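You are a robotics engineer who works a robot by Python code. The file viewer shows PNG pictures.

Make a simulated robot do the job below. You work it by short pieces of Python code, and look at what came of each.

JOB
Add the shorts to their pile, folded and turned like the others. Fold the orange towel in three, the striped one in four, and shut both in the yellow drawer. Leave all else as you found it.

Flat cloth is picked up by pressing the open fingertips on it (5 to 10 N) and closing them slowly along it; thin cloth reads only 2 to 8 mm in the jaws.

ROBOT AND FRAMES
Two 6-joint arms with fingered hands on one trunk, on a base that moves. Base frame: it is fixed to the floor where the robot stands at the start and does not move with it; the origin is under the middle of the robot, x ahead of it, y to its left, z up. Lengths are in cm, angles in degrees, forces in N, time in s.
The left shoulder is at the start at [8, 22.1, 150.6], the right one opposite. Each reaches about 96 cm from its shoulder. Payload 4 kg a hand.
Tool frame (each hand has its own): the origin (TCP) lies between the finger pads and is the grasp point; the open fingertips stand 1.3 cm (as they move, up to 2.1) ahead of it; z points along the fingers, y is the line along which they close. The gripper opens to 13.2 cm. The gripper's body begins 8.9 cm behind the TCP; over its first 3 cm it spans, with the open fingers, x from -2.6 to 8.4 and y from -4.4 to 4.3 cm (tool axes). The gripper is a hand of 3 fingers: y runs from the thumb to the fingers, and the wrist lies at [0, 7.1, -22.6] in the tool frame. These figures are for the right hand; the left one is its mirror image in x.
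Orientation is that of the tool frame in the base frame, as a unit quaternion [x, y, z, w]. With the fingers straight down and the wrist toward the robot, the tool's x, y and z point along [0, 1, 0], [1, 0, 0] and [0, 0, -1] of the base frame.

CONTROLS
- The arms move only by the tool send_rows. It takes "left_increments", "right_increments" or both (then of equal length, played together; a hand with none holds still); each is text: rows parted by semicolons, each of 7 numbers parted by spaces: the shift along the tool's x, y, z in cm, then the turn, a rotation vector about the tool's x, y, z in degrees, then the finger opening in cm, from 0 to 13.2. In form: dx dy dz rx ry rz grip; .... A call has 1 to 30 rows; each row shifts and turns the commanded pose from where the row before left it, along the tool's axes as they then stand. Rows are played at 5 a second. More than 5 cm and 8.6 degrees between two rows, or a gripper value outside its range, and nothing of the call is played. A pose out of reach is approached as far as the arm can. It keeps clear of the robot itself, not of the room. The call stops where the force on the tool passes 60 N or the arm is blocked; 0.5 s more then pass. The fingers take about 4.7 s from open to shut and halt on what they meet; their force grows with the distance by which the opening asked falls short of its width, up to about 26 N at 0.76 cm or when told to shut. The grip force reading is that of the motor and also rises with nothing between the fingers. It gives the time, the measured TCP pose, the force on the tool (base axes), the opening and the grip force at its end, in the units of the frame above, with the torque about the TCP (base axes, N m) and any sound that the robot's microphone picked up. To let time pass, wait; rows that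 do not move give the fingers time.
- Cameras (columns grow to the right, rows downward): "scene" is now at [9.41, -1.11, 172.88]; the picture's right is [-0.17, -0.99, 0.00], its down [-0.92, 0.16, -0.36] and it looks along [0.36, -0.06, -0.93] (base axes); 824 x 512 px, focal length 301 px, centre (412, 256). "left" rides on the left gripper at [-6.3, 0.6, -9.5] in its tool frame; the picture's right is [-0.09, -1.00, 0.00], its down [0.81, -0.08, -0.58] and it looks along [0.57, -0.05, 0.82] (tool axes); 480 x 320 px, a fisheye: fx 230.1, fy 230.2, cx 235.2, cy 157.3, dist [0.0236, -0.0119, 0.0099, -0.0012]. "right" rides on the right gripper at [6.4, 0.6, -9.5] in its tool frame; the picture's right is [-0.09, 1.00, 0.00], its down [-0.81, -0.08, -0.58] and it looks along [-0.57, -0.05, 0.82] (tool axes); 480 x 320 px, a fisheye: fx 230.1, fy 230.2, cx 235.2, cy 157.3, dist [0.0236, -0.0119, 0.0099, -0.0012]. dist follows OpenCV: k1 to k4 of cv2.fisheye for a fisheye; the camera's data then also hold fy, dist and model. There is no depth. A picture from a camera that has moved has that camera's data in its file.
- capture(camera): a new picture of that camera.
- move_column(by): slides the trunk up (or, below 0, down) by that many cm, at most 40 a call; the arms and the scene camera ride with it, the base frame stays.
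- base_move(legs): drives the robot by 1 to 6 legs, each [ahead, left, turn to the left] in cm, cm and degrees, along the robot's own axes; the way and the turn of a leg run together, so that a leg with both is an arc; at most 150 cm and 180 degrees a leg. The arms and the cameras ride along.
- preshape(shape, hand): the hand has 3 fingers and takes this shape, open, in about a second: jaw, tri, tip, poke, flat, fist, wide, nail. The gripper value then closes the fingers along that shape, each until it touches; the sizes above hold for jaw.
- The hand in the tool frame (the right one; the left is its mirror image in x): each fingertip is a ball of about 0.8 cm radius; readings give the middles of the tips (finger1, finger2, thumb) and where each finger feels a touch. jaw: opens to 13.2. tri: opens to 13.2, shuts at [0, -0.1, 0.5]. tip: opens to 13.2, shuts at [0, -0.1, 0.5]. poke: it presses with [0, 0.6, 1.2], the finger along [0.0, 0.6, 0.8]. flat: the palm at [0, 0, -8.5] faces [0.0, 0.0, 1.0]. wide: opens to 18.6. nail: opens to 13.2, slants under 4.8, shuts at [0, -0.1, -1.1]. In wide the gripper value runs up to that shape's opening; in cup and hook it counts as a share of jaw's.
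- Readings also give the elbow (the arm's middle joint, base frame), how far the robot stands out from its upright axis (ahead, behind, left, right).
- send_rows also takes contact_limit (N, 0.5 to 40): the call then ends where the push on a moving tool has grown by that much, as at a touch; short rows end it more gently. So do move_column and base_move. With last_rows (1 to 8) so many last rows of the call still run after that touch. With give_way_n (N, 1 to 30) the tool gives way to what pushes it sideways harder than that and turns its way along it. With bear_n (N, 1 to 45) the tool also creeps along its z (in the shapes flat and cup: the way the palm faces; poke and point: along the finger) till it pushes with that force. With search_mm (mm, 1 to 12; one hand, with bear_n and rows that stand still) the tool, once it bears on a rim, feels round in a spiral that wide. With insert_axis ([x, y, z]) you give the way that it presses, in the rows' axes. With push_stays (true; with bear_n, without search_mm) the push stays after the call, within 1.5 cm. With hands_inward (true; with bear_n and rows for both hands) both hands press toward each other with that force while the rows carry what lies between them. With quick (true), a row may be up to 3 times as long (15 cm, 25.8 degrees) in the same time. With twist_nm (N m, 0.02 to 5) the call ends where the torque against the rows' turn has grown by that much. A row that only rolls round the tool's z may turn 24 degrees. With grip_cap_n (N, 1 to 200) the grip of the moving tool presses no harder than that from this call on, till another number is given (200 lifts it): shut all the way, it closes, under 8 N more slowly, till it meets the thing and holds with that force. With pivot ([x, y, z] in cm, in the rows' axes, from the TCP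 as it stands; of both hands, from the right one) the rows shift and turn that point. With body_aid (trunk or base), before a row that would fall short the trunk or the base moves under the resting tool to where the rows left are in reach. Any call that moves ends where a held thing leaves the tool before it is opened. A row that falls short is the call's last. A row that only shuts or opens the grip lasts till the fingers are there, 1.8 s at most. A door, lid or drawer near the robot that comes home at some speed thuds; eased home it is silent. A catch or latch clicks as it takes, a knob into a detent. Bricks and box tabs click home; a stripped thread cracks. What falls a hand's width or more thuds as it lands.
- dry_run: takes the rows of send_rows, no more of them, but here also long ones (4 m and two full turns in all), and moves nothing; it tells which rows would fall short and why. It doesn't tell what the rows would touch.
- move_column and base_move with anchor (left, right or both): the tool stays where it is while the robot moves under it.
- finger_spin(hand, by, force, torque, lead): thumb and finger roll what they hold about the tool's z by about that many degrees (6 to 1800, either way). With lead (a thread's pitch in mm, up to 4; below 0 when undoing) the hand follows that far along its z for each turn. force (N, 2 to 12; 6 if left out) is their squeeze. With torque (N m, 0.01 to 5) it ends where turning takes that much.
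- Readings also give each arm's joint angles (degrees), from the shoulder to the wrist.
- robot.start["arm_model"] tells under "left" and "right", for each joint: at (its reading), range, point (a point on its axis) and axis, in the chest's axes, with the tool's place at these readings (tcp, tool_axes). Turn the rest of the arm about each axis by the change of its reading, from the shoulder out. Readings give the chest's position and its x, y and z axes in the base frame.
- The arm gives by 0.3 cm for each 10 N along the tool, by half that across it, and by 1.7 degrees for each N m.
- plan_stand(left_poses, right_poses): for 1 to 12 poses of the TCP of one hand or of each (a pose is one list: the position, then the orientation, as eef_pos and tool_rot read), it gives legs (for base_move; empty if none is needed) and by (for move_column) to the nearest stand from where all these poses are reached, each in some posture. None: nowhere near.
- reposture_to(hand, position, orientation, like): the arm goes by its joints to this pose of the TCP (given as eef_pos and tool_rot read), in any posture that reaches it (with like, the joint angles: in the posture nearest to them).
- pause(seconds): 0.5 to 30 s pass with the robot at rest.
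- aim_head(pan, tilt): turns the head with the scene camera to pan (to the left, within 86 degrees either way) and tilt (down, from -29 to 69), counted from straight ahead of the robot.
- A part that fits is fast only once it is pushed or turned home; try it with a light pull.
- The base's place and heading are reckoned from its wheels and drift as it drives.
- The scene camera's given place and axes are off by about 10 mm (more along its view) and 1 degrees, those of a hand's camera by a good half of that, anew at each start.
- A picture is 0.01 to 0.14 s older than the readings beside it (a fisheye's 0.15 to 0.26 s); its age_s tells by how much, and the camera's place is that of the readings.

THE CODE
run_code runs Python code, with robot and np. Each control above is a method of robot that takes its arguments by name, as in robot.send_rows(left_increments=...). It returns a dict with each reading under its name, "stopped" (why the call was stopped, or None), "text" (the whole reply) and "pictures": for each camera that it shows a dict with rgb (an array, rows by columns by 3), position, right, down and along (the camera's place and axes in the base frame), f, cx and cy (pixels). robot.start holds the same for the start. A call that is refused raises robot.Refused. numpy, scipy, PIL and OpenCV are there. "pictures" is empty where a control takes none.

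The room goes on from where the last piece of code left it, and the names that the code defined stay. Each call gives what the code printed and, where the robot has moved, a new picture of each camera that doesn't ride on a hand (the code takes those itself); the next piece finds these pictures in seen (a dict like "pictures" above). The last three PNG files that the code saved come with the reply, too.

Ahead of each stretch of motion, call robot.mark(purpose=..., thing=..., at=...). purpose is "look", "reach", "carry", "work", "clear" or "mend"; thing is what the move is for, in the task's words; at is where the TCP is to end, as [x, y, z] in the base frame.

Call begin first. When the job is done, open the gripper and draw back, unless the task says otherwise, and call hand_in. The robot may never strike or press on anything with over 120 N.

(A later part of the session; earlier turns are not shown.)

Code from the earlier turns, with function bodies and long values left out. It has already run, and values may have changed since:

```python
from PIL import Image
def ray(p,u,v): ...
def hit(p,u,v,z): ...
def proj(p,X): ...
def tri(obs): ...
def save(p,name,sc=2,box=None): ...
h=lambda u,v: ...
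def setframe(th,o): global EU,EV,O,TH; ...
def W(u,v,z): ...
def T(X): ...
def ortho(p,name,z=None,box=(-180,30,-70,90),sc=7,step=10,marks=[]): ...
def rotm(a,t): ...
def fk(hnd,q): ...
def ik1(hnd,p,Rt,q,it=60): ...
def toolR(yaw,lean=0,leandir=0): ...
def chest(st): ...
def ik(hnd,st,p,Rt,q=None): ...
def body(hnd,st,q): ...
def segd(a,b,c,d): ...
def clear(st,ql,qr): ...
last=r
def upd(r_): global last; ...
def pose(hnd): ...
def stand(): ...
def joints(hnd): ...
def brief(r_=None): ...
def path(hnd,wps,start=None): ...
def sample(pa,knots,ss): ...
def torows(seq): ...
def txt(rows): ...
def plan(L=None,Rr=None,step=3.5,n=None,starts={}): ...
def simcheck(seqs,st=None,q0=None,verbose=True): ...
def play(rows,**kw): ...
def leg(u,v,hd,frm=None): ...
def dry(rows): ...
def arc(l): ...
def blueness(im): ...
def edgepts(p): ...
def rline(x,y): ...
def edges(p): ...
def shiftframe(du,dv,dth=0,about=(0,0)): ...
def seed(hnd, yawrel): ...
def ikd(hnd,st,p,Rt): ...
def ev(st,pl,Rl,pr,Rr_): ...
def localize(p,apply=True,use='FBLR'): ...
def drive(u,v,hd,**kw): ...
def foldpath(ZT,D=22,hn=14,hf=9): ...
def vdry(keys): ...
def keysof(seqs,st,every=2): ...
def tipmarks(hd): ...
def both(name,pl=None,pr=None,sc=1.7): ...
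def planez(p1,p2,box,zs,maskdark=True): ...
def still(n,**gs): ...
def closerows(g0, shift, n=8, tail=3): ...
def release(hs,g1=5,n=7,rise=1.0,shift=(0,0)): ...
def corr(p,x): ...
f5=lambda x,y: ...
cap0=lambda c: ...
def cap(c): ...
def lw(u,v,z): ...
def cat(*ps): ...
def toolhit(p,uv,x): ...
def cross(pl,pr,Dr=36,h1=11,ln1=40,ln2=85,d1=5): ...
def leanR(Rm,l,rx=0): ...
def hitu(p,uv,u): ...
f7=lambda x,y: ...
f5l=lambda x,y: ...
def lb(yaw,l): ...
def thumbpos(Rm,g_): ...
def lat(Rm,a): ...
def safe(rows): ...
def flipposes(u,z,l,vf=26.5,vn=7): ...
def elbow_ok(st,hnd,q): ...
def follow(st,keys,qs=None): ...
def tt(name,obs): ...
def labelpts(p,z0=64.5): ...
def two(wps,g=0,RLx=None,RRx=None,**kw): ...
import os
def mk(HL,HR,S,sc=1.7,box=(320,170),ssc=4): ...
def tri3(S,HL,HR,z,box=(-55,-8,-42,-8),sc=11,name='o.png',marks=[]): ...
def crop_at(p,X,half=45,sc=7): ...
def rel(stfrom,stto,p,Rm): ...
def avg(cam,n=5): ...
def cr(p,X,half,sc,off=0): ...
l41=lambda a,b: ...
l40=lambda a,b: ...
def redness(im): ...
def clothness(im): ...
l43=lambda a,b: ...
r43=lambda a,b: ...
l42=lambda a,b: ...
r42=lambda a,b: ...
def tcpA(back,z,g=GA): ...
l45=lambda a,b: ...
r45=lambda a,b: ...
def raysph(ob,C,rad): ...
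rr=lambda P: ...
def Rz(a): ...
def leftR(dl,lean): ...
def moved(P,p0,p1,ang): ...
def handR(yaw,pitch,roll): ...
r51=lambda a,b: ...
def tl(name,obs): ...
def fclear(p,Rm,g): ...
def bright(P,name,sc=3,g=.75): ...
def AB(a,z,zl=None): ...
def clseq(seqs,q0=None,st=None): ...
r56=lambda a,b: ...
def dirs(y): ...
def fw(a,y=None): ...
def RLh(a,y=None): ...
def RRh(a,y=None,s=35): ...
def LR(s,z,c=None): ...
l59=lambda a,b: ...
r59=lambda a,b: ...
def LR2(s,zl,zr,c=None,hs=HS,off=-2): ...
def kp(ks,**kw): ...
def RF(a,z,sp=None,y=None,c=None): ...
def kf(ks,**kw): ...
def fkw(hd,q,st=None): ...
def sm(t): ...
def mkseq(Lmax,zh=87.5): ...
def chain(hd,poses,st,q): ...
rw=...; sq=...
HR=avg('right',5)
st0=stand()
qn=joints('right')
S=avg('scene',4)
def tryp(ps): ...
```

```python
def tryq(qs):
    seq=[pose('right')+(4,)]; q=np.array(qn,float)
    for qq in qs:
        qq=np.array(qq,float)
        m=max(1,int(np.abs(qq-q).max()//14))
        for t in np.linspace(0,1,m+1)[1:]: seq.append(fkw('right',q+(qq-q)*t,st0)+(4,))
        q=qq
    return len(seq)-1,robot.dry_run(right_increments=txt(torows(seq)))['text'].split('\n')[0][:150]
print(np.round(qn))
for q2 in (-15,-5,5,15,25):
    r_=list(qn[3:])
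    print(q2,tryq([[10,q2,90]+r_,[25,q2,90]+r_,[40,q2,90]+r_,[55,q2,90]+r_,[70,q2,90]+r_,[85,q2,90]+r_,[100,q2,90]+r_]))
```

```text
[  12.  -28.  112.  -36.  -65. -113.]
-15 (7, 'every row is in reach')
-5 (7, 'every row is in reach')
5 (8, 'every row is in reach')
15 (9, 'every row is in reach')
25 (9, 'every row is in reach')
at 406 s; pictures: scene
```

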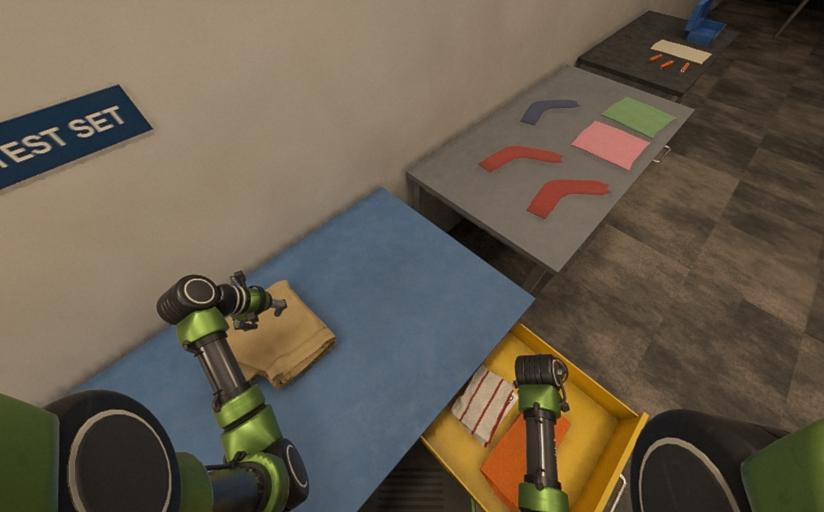

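```python
UP_=-28; ZP=74.0
wD=[(W(-17,-12.5,82),toolR(42),3.4),(W(-12.5,-22,83),toolR(12,8,0),2.6),(W(-15,-38,82.5),toolR(-25,25,0),1.8),(W(-22,-46.5,79.5),toolR(-42,34,0),1.4),(W(UP_,-45.2,ZP+0.3),toolR(-45,36,0),1.4)]
sqD,rwD=plan(None,wD,step=3.6)
simcheck(sqD); safe(rwD)
print(np.round([T(s[0]) for s in sqD['right'][-10:]],1))
robot.mark(purpose='reach',thing='yellow drawer',at=list(map(float,sqD['right'][-1][0])))
play(rwD); brief()
HR=avg('right',4); save(HR,'h.png',3)
S=avg('scene',4); ortho(S,'o.png',z=66.3,box=(-58,-2,-46,6),sc=18,step=5)
```

```text
sim: n 21 err 0.0 clear 29.2 elbowz 107.8 jump 8 {'left': array([  33.,   -4.,  119.,   39., -106.,   92.]), 'right': array([  99.,   10.,   63.,  -19.,  -93., -106.])}
[[-12.2 -30.1  82.9]
 [-12.8 -33.   82.8]
 [-13.7 -35.7  82.6]
 [-15.1 -38.2  82.5]
 [-17.3 -41.1  81.9]
 [-19.9 -44.2  80.9]
 [-22.  -46.5  79.5]
 [-24.3 -46.9  77.6]
 [-26.8 -45.9  75.5]
 [-28.  -45.2  74.3]]
t 410.8 stopped None stand [-68.1 -10.4 -45.7 145.4]
  left [-63.9  45.9  96.1] F [-0.6  0.1 -0.8] grip 4.07 0.1 tips [[-1.27, 2.94, 0.64], [1.23, 2.93, 0.58], [-0.01, -2.92, 0.43]] q [  33.   -4.  119.   39. -106.   92.]
  right [-28.1 -45.2  74.3] F [0.  0.  0.5] grip 1.56 0.0 tips [[1.22, 1.45, 0.5], [-1.18, 1.45, 0.47], [-0.08, -1.53, 0.36]] q [  99.    9.   64.  -19.  -93. -106.]
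  > right joints allow a turn about the tool's z of: [60.0, -60.0]
at 411 s; pictures: scene, h.png, o.png
```

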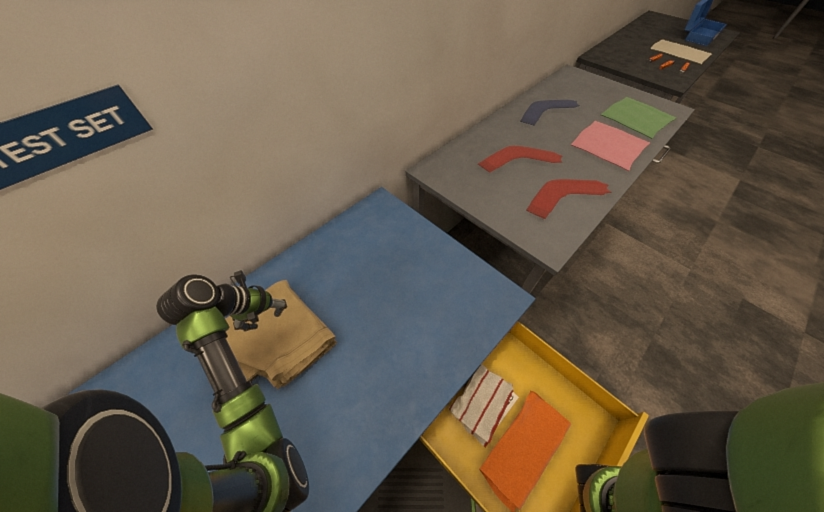

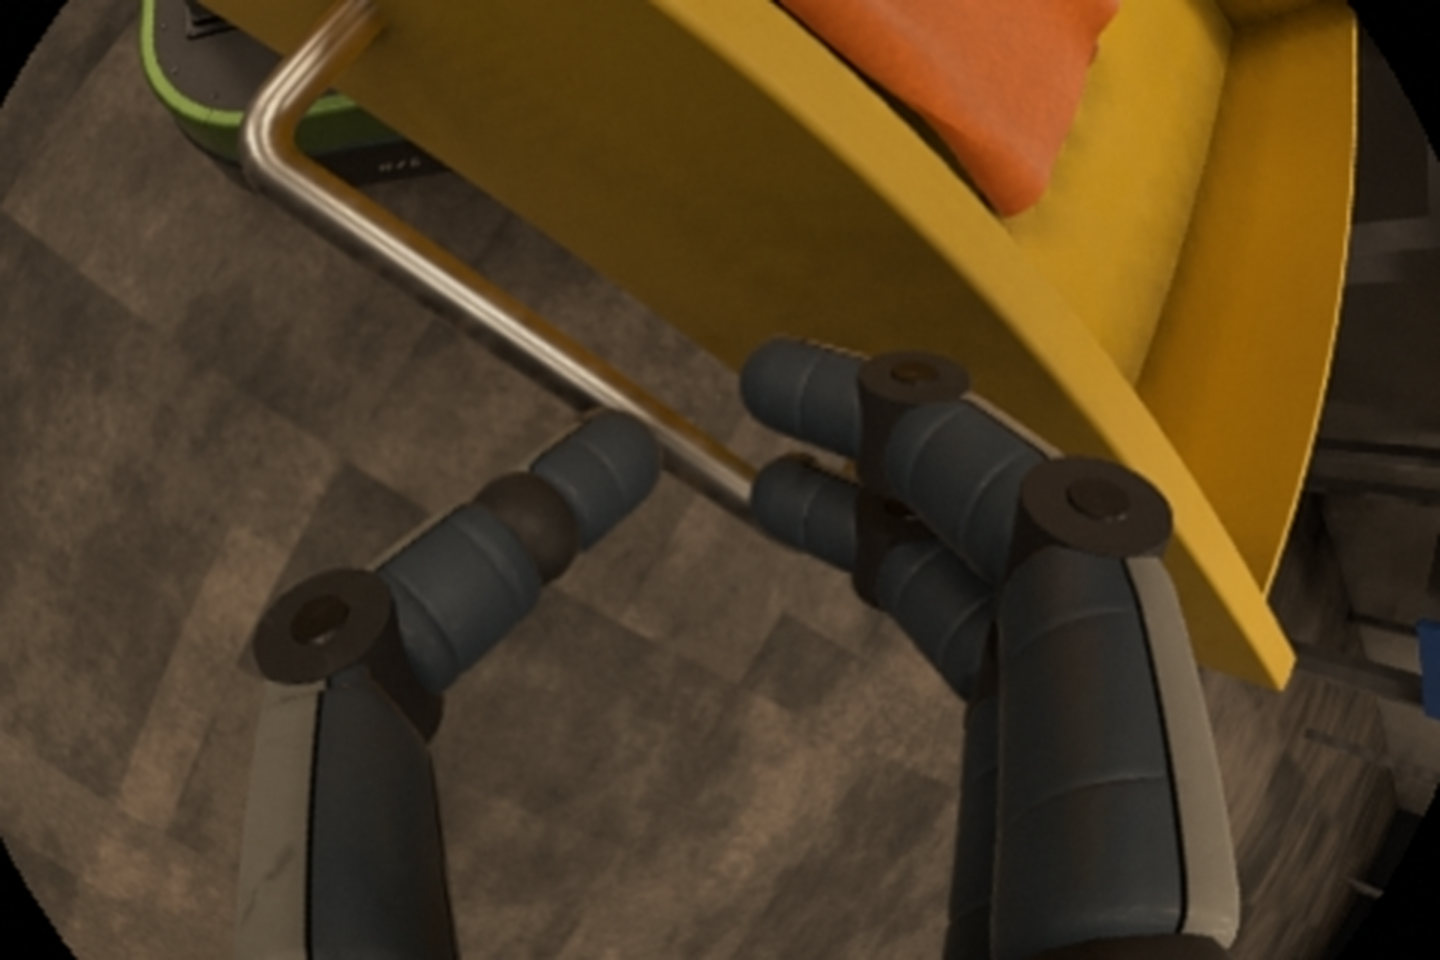

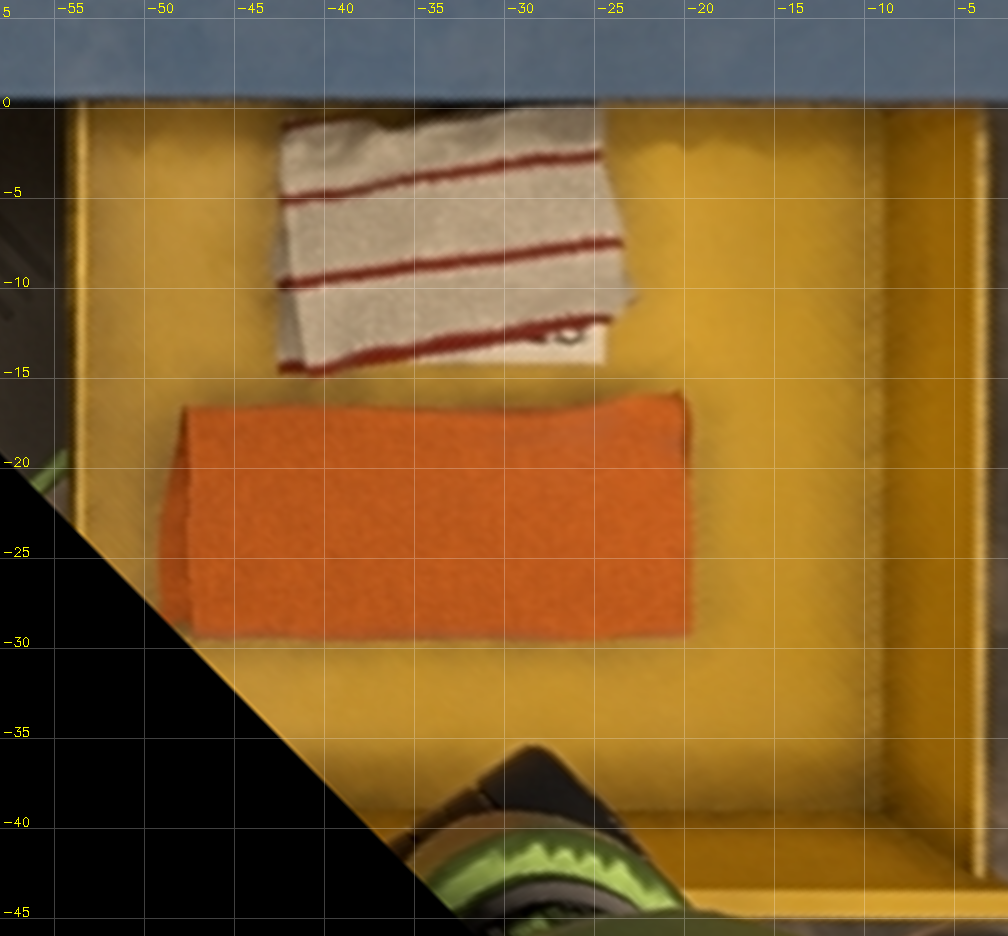

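```python
def hitv(p,px,v):
    a=T(np.array(p['position'])); b=T(hit(p,*px,60.)) if hit.__code__.co_argcount>=4 else T(hit(p,px,60.))
    t=(v-a[1])/(b[1]-a[1]); return a+(b-a)*t
for px in ((800,125),(950,275),(1100,440),(1283,688)):
    print([np.round(hitv(HR,(px[0]/3,px[1]/3),v),1) for v in (-40.3,-40.8)])
for px in ((400,245),(550,360)): print('bar',[np.round(hitv(HR,(px[0]/3,px[1]/3),v),1) for v in (-44.5,-45)])
print(np.round(T(np.array(HR['position'])),1), np.round(tipmarks('right'),1))
```

```text
[array([-30.2, -40.3,  75.8]), array([-30.3, -40.8,  76.5])]
[array([-26.4, -40.3,  75.6]), array([-26.8, -40.8,  76.3])]
[array([-21. , -40.3,  75.6]), array([-21.9, -40.8,  76.3])]
[array([ -4. , -40.3,  76. ]), array([ -6.2, -40.8,  76.7])]
bar [array([-34.8, -44.5,  69.8]), array([-34.2, -45. ,  73. ])]
bar [array([-30.4, -44.5,  67.9]), array([-30.8, -45. ,  71.6])]
[-32.1 -46.8  84.8] [[-27.9 -43.4  75. ]
 [-26.2 -44.8  74. ]
 [-29.1 -45.9  73.3]]
at 411 s; pictures: none, as the robot has not moved
```

```python
ZP=73.6
sq,rw=plan(None,[(W(UP_,-43.8,ZP),toolR(-45,37,0),1.4),(W(UP_,-39.5,ZP),toolR(-45,40,0),1.4)],step=0.7)
safe(rw)
robot.mark(purpose='work',thing='yellow drawer',at=list(map(float,W(UP_,-3,ZP))))
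play(rw,contact_limit=25); brief()
HR=avg('right',2); save(HR,'h.png',2)
```

```text
t 413.9 stopped None stand [-68.1 -10.4 -45.7 145.4]
  left [-64.   45.9  96.1] F [-0.4  0.1 -0.6] grip 4.07 0.0 tips [[-1.27, 2.94, 0.64], [1.23, 2.93, 0.58], [-0.01, -2.92, 0.43]] q [  33.   -4.  119.   39. -106.   92.]
  right [-27.9 -39.6  73.6] F [-1.4 -3.4 -0.3] grip 1.54 0.1 tips [[1.23, 1.41, 0.54], [-1.18, 1.45, 0.47], [-0.08, -1.53, 0.36]] q [  95.    5.   67.  -15.  -96. -104.]
  > right_touch: [[1.59, 1.91, 1.05], -, -]
  > right joints allow a turn about the tool's z of: [50.0, -60.0]
at 414 s; pictures: scene, h.png
```

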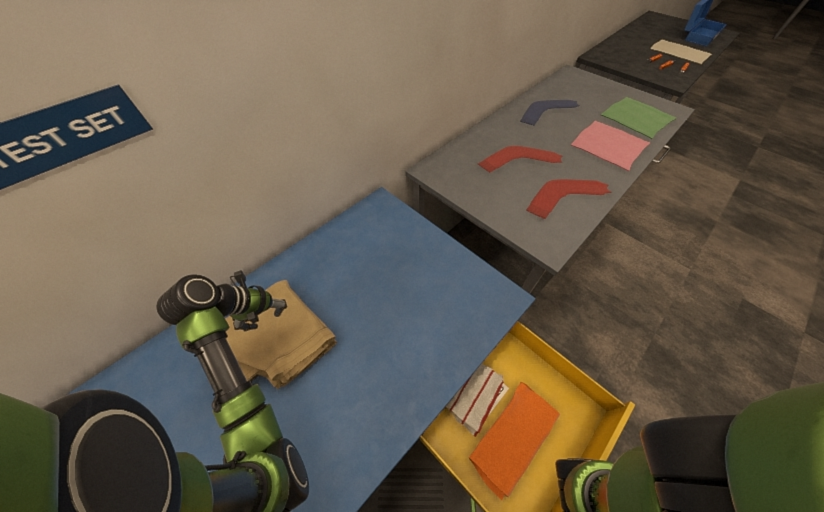

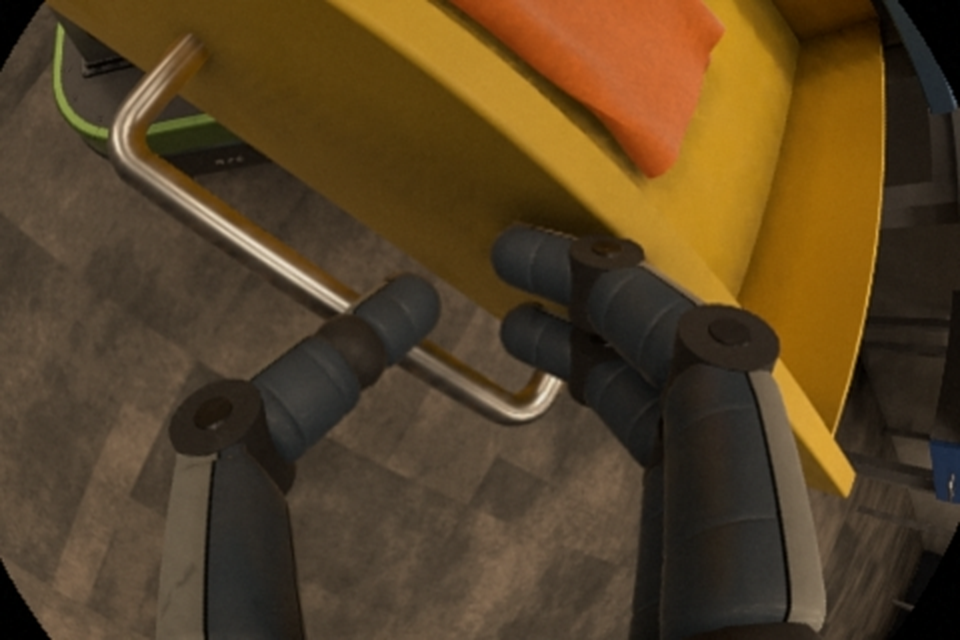

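```python
sq,rw=plan(None,[(W(UP_,-24,73.6),toolR(-45,48,0),1.4),(W(UP_,-8.0,73.6),toolR(-45,55,0),1.4)],n=21)
simcheck(sq); safe(rw)
play(rw); brief()
HR=avg('right',3); save(HR,'h.png',2.5)
S=avg('scene',3); ortho(S,'o.png',z=76.3,box=(-62,4,-26,14),sc=16,step=5)
```

```text
sim: n 21 err 0.0 clear 26.6 elbowz 107.8 jump 3 {'left': array([  33.,   -4.,  119.,   39., -106.,   92.]), 'right': array([ 51., -14.,  79.,  18., -97., -68.])}
t 418.8 stopped None stand [-68.2 -10.3 -45.7 145.4]
  left [-64.   45.9  96.1] F [-0.5  0.2 -0.5] grip 4.07 0.1 tips [[-1.27, 2.94, 0.64], [1.23, 2.93, 0.58], [-0.01, -2.92, 0.43]] q [  33.   -4.  119.   39. -106.   92.]
  right [-28.   -7.9  73.7] F [-0.1 -2.6 -0.8] grip 1.5 0.0 tips [[1.23, 1.41, 0.54], [-1.18, 1.45, 0.47], [-0.08, -1.53, 0.36]] q [ 51. -14.  80.  18. -97. -68.]
  > right_touch: [[1.6, 1.33, 1.41], -, -]
  > right joints allow a turn about the tool's z of: [40.0, -40.0]
at 419 s; pictures: scene, h.png, o.png
```

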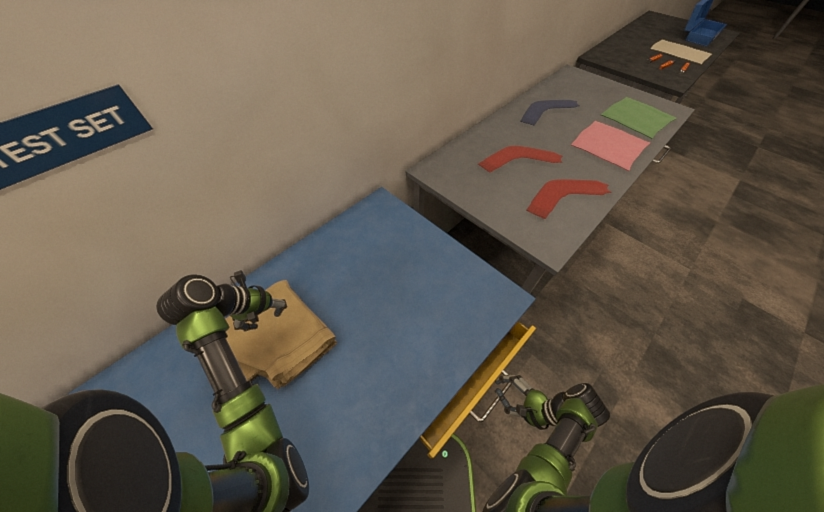

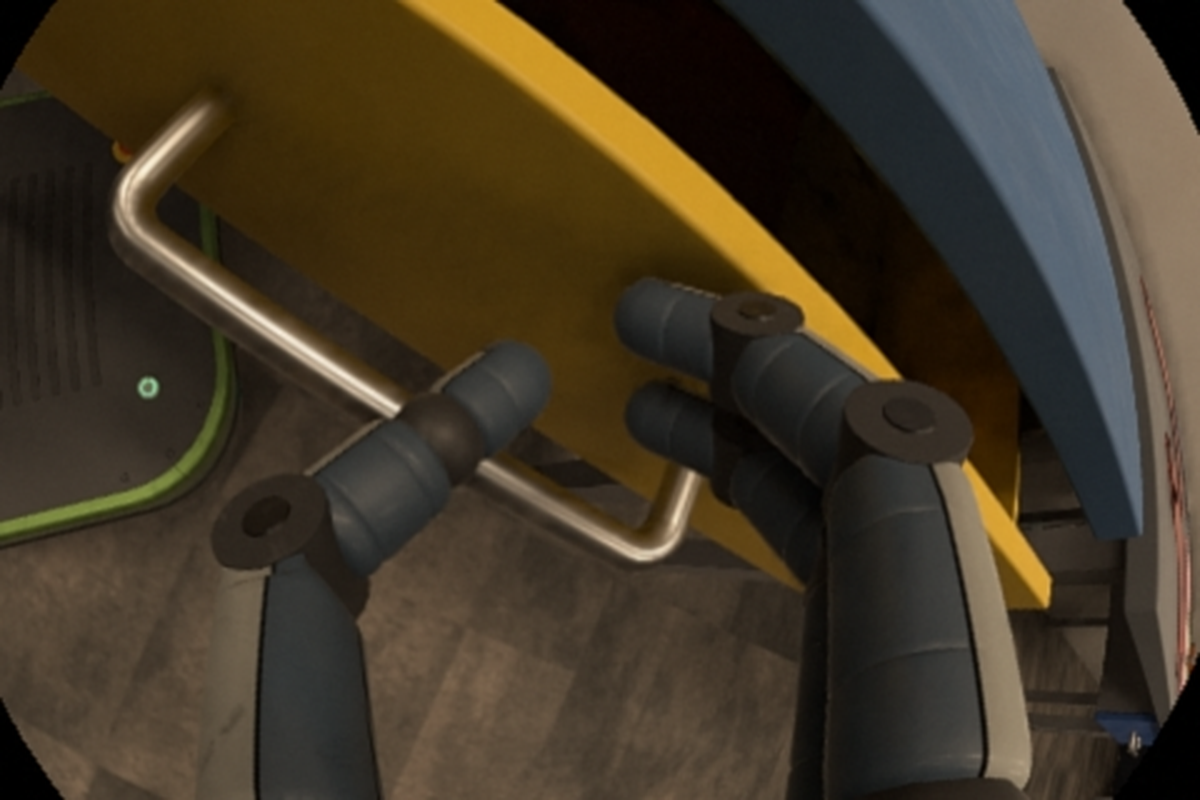

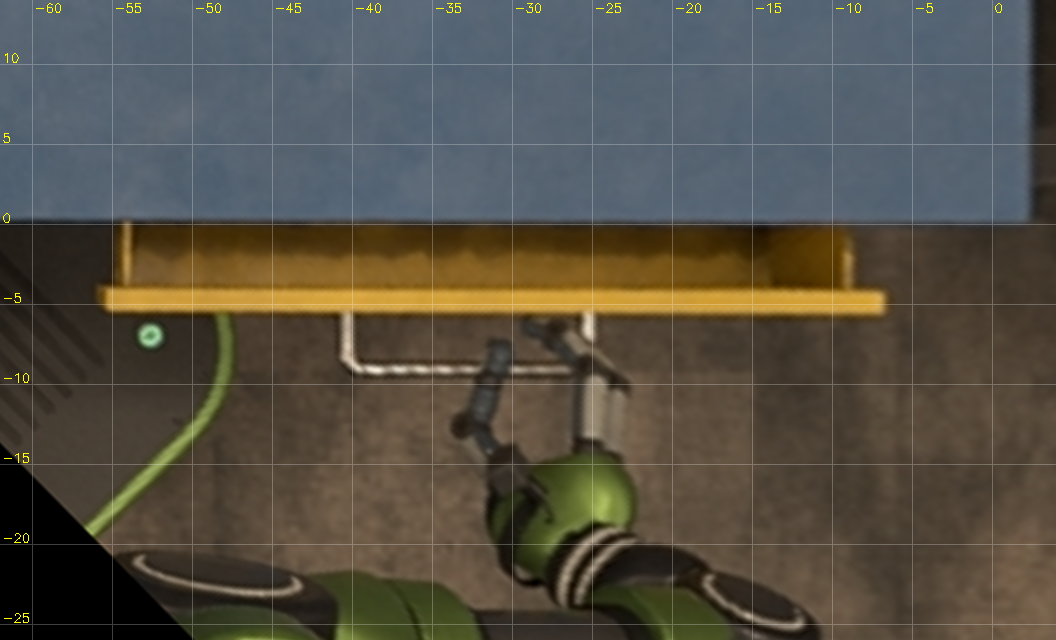

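```python
p,Rm=pose('right')
dv=Rm.T@np.r_[EV[:2],0]
rw={'right':[np.r_[dv*s,0,0,0,1.4] for s in [0.5]*8+[0.3]*16]}
safe(rw)
play(rw,contact_limit=9); brief()
print([l for l in last['text'].split('\n') if 'sound' in l.lower() or 'stop' in l.lower()])
HR=avg('right',3); save(HR,'h.png',2.5)
S=avg('scene',3); ortho(S,'o.png',z=76.3,box=(-62,4,-26,14),sc=16,step=5)
```

```text
t 423.1 stopped stopped in row 19 (right hand): the force on the tool changed by as much as was asked; the commanded pose now lies on the row's line, as far along as the tool got stand [-68.1 -10.3 -45.7 145.4]
  left [-64.   46.   96.1] F [ 0.   0.3 -0.7] grip 4.07 0.0 tips [[-1.27, 2.94, 0.64], [1.23, 2.93, 0.58], [-0.01, -2.92, 0.43]] q [  33.   -4.  119.   39. -106.   92.]
  right [-28.1  -1.3  73.4] F [-0.2 -2.9 -5.1] grip 1.45 0.2 tips [[1.21, 1.33, 0.54], [-1.18, 1.45, 0.47], [-0.08, -1.53, 0.36]] q [ 36. -14.  79.  26. -92. -55.]
  > right_touch: [[1.7, 3.73, -1.12], -, -]
  > right joints allow a turn about the tool's z of: [200.0, -50.0]
  > heard: click
  > stopped in row 19 (right hand): the force on the tool changed by as much as was asked; the commanded pose now lies on the row's line, as far along as the tool got
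["stopped in row 19 (right hand): the force on the tool changed by as much as was asked; the commanded pose now lies on the row's line, as far along as the tool got"]
at 423 s; pictures: scene, h.png, o.png
```

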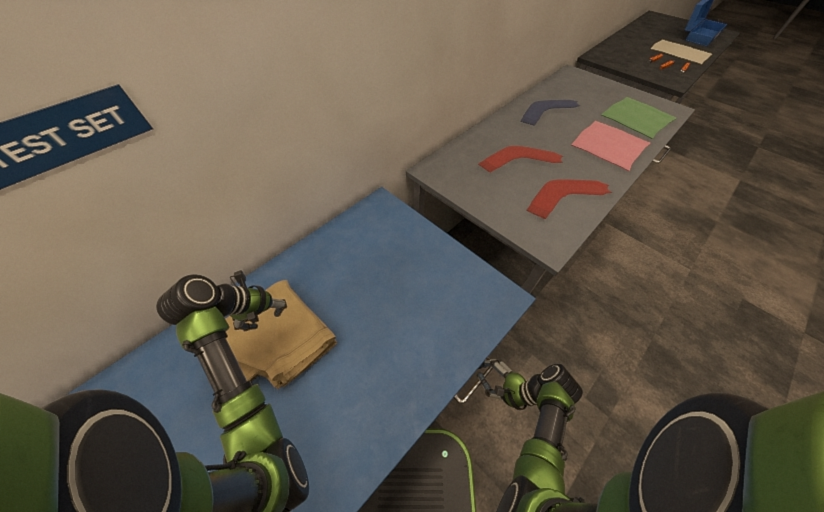

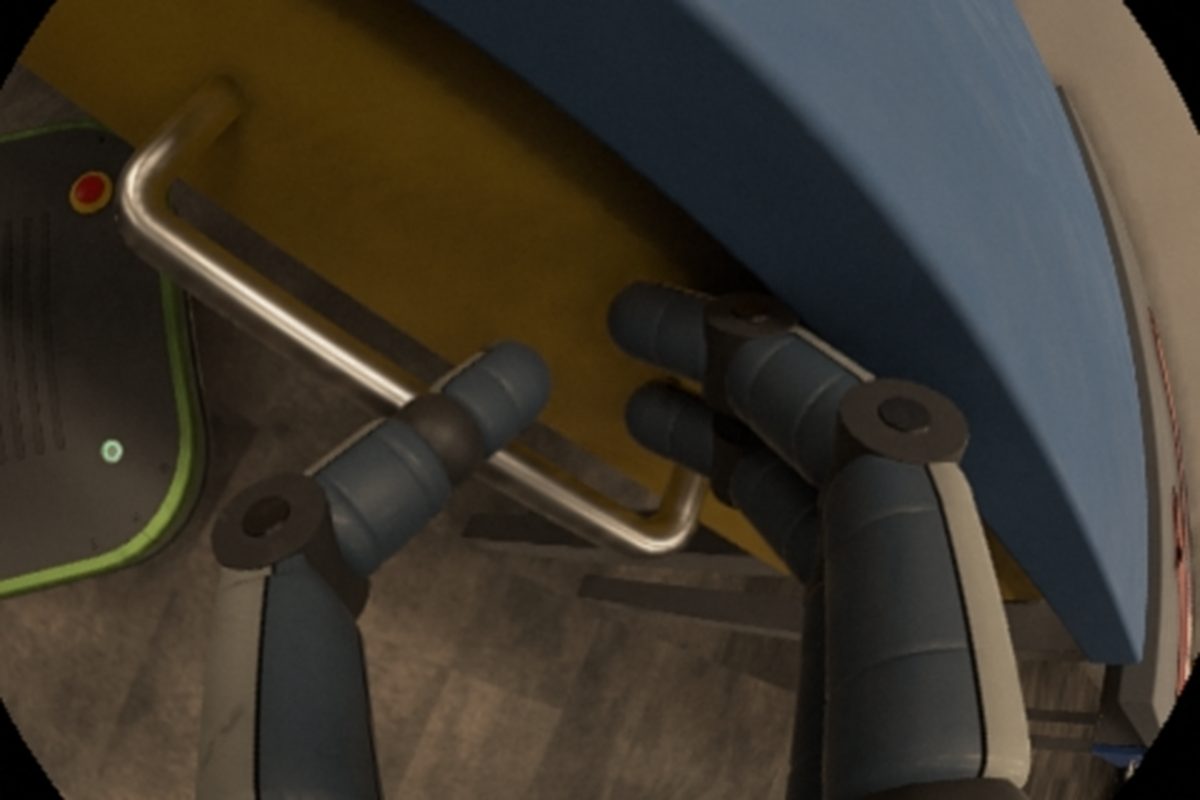

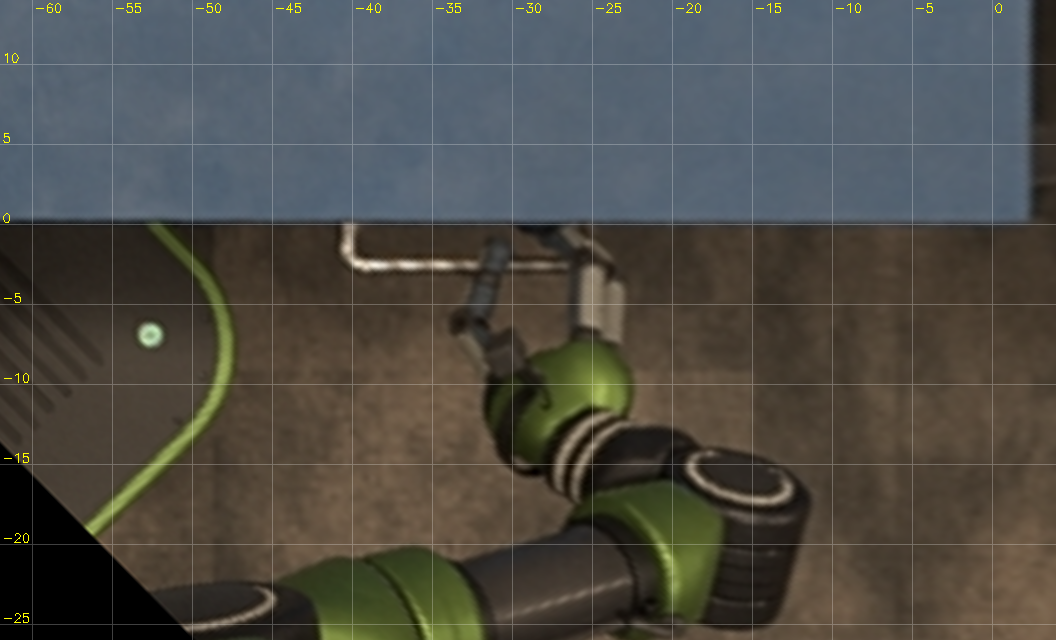

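```python
p,Rm=pose('right'); t=T(p); v0=t[1]
sq,rw=plan(None,[(W(t[0],v0-0.2,72.7),toolR(-72,58,0),1.4)],n=4)
R1=sq['right'][-1][1]; dv=R1.T@np.r_[EV[:2],0]
rw['right']+=[np.r_[dv*0.25,0,0,0,1.4]]*8
safe(rw)
for nm,x in (('f1 tip',[1.21,1.33,.54]),('f1 back',[1.7,3.73,-1.12]),('f2 tip',[-1.18,1.45,.47]),('thumb',[0,-1.5,.36]),('th kn',[0,-5,-4]),('cam',[8.4,0,-9.5])): print(nm,np.round(T(sq['right'][-1][0]+R1@np.array(x)),1))
robot.mark(purpose='work',thing='yellow drawer',at=list(map(float,W(t[0],v0+0.6,72.7))))
play(rw,contact_limit=9); brief()
HR=avg('right',3); save(HR,'h.png',2.5)
S=avg('scene',3); ortho(S,'o.png',z=76.3,box=(-62,4,-26,14),sc=16,step=5)
```

```text
f1 tip [-27.2  -0.2  73.7]
f1 back [-25.1  -1.   75.6]
f2 tip [-26.3  -1.5  71.9]
thumb [-29.5  -1.5  72.1]
th kn [-32.8  -5.7  73.5]
cam [-30.7  -5.4  84.5]
t 426.0 stopped stopped in row 12 (right hand): the force on the tool changed by as much as was asked; the commanded pose now lies on the row's line, as far along as the tool got stand [-68.2 -10.3 -45.7 145.4]
  left [-64.   45.9  96.1] F [ 0.6  0.1 -0.6] grip 4.07 0.0 tips [[-1.27, 2.94, 0.64], [1.23, 2.93, 0.58], [-0.01, -2.92, 0.43]] q [  33.   -4.  119.   39. -106.   92.]
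  right [-27.9  -0.8  72.9] F [ 0.8 -6.9  2. ] grip 1.47 0.1 tips [[1.21, 1.33, 0.54], [-1.18, 1.45, 0.47], [-0.08, -1.53, 0.36]] q [  40.   -8.   67.   37. -101.  -42.]
  > right_touch: [[1.52, 1.21, 1.31], -, -]
  > right joints allow a turn about the tool's z of: [190.0, -90.0]
  > stopped in row 12 (right hand): the force on the tool changed by as much as was asked; the commanded pose now lies on the row's line, as far along as the tool got
at 426 s; pictures: scene, h.png, o.png
```

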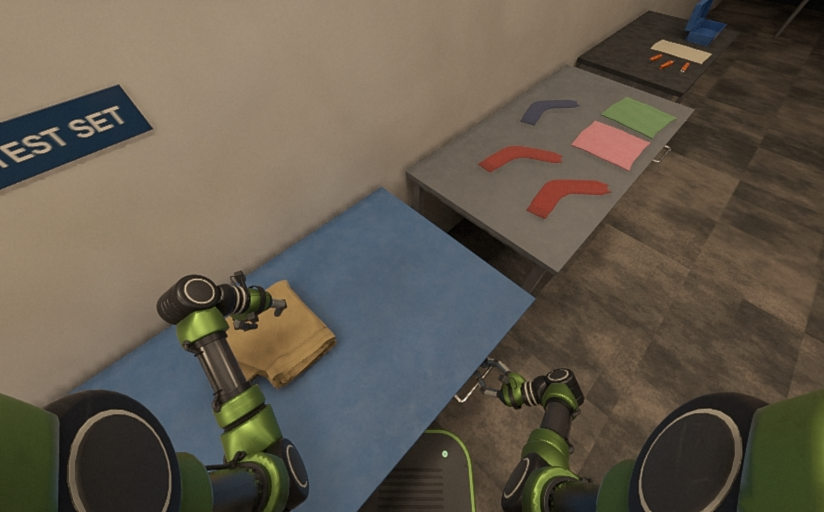

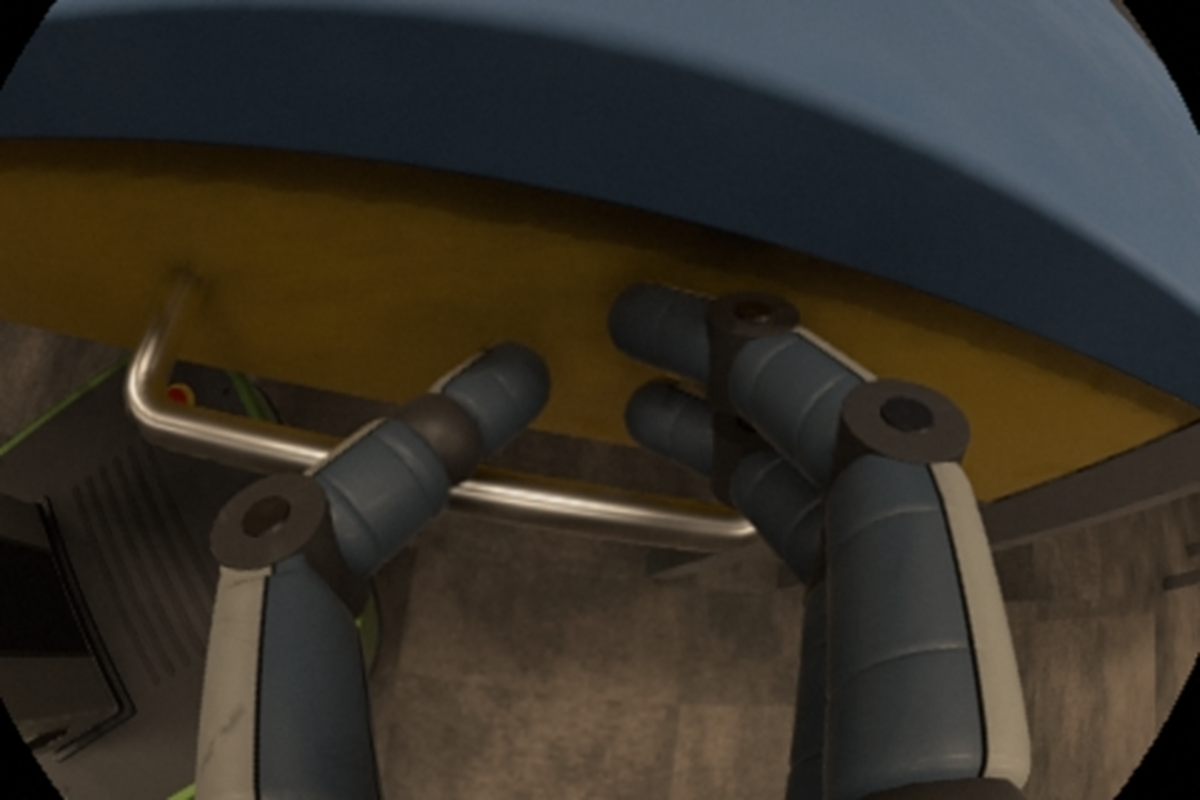

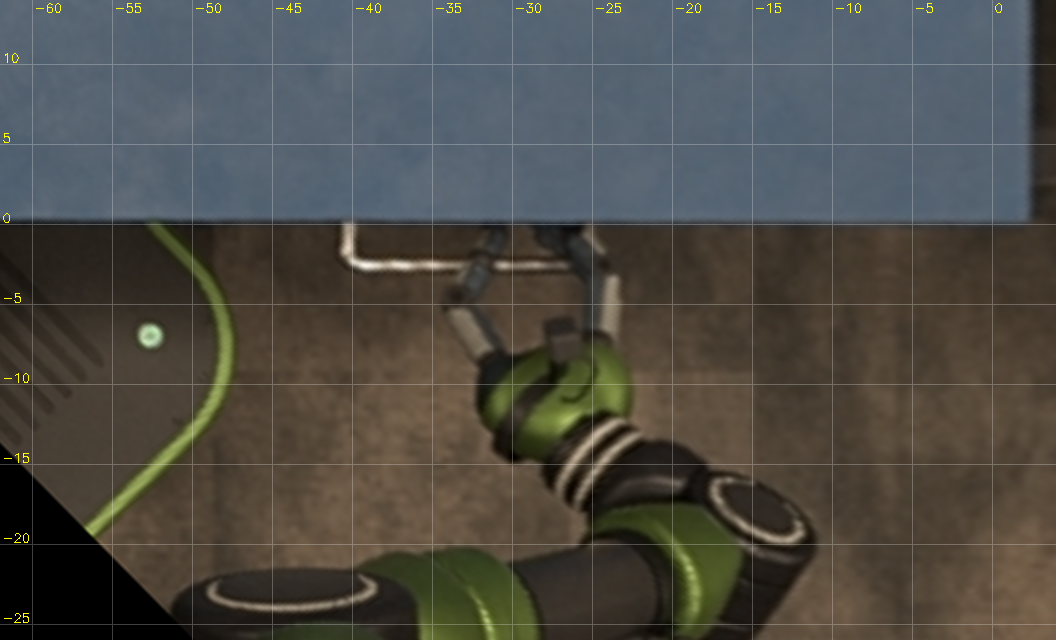

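```python
Lw=[(W(-70,42,98.5),toolR(70,18,-10),6),(W(-78,36,101),toolR(70,32,-20),9)]
Rw=[(W(-27.5,-7,75.5),toolR(-72,58,0),2.5),(W(-24,-17,83),toolR(-60,55,0),9)]
sq,rw=plan(Lw,Rw,n=12)
w,cl,ez,j,q=simcheck(sq); dry(rw)
```

```text
sim: n 12 err 6.7 clear 16.0 elbowz 107.8 jump 6 {'left': array([  79.,  -27.,  140.,   55., -114.,   51.]), 'right': array([  68.,   -8.,   89.,   13., -114.,  -67.])}
dry: left hand would fall short: row 10, 11 (row 10: joint 5 at its end (1 is at the shoulder); short by 0.9 cm and 1.0 degrees; the last pose is in reach with the trunk moved by 5.0 cm; with body_aid the robot looks for a place from which the rows are in reach)
right hand would fall short: row 7, 8, 9, 10, 11, 12 (row 7: joint 5 at its end (1 is at the shoulder); short by 0.8 cm and 1.0 degrees; the last pose is in reach with the trunk moved by 10.0 cm; with body_aid the robot looks for a place from which the rows are in reach)
at 426 s; pictures: scene
```

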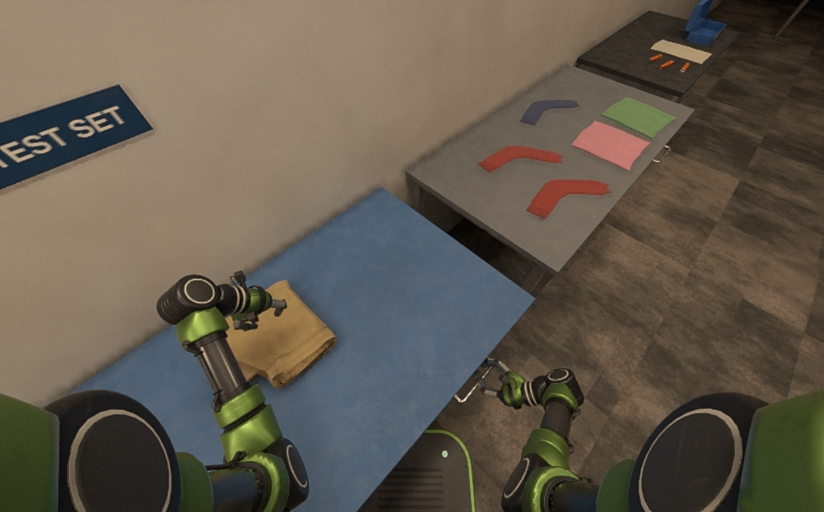

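```python
Lw=[(W(-68,46,100),toolR(75,24,0),6),(W(-76,44,105),toolR(80,45,10),9)]
Rw=[(W(-27.5,-7,74.5),toolR(-62,58,0),2.5),(W(-25,-18,78),toolR(-35,55,0),9)]
sq,rw=plan(Lw,Rw,n=12)
w,cl,ez,j,q=simcheck(sq); safe(rw)
robot.mark(purpose='clear',thing='yellow drawer',at=list(map(float,sq['right'][-1][0])))
play(rw); brief()
S=avg('scene',4); save(S,'s.png',2)
both('h.png',avg('left',3),avg('right',3),sc=2)
ortho(S,'o.png',z=86,box=(-95,-45,22,72),sc=16,step=5)
```

```text
sim: n 12 err 0.0 clear 17.1 elbowz 107.8 jump 5 {'left': array([ 52., -28., 145.,  35., -87.,  66.]), 'right': array([  70.,  -10.,   86.,    8., -104.,  -91.])}
Traceback (most recent call last):
  File "code208", line 4, in <module>
    w,cl,ez,j,q=simcheck(sq); safe(rw)
                              ~~~~^^^^
  File "code85", line 7, in safe
    if not d_.startswith('every'): raise RuntimeError(d_[:600])
                                   ^^^^^^^^^^^^^^^^^^^^^^^^^^^^
RuntimeError: left hand would fall short: row 10, 11, 12 (row 10: the arm would meet the robot's body; short by 0.8 cm and 2.0 degrees; no clear posture reaches the last pose from here; it does with the base -10.0 cm ahead and 0.0 to the left; it does with the tool turned by [-10.0, -5.0, -10.0] degrees about the base axes; with body_aid the robot looks for a place from which the rows are in reach)
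left fingertips at the last pose, as now bent (base frame): [[74.9, 75.1, 106.0], [73.3, 74.2, 104.5], [77.8, 70.2, 103.9]]
right fingertips at the last pose, as now bent (base frame): [[68.9, -6.4, 79.1], [69.9,
at 426 s; pictures: scene
```

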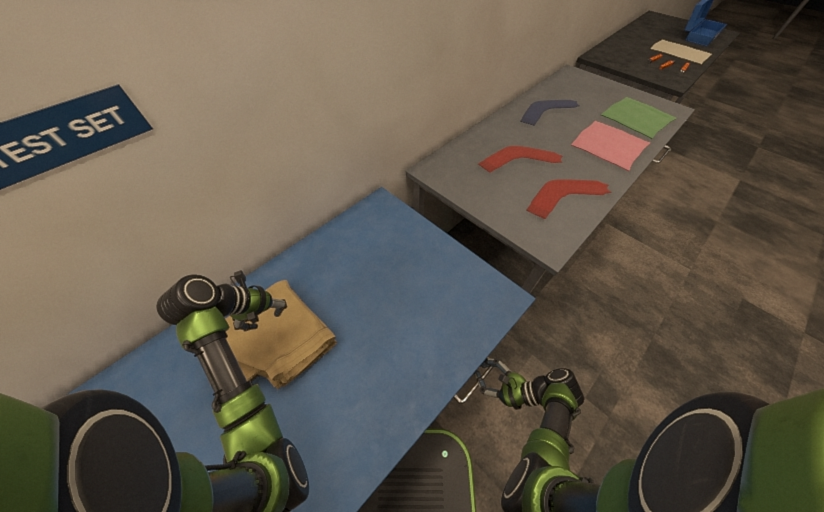

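```python
Lw=[(W(-65,48,101),toolR(75,24,0),6),(W(-68,50,108),toolR(80,45,10),9)]
sq,rw=plan(Lw,Rw,n=12)
w,cl,ez,j,q=simcheck(sq); safe(rw)
robot.mark(purpose='clear',thing='yellow drawer',at=list(map(float,sq['right'][-1][0])))
play(rw); brief()
S=avg('scene',4); save(S,'s.png',2)
both('h.png',avg('left',3),avg('right',3),sc=2)
ortho(S,'o.png',z=86,box=(-95,-45,22,72),sc=16,step=5)
```

```text
sim: n 12 err 0.0 clear 24.8 elbowz 107.8 jump 5 {'left': array([ 32., -13., 140.,  23., -87.,  86.]), 'right': array([  70.,  -10.,   86.,    8., -104.,  -91.])}
t 428.9 stopped None stand [-68.2 -10.3 -45.7 145.4]
  left [-68.  50. 108.] F [ 0.4  0.3 -1.6] grip 9.11 0.0 tips [[-1.17, 5.28, 0.61], [1.29, 5.3, 0.48], [-0.01, -5.44, 0.46]] q [ 32. -13. 141.  24. -87.  86.]
  right [-25.  -17.8  77.9] F [-0.6  0.6  0.4] grip 8.97 0.1 tips [[1.23, 5.25, 0.45], [-1.19, 5.31, 0.41], [0.03, -5.33, 0.4]] q [  70.  -11.   86.    8. -104.  -92.]
  > left joints allow a turn about the tool's z of: [40.0, -50.0]
  > right joints allow a turn about the tool's z of: [20.0, -80.0]
at 429 s; pictures: scene, s.png, h.png, o.png
```

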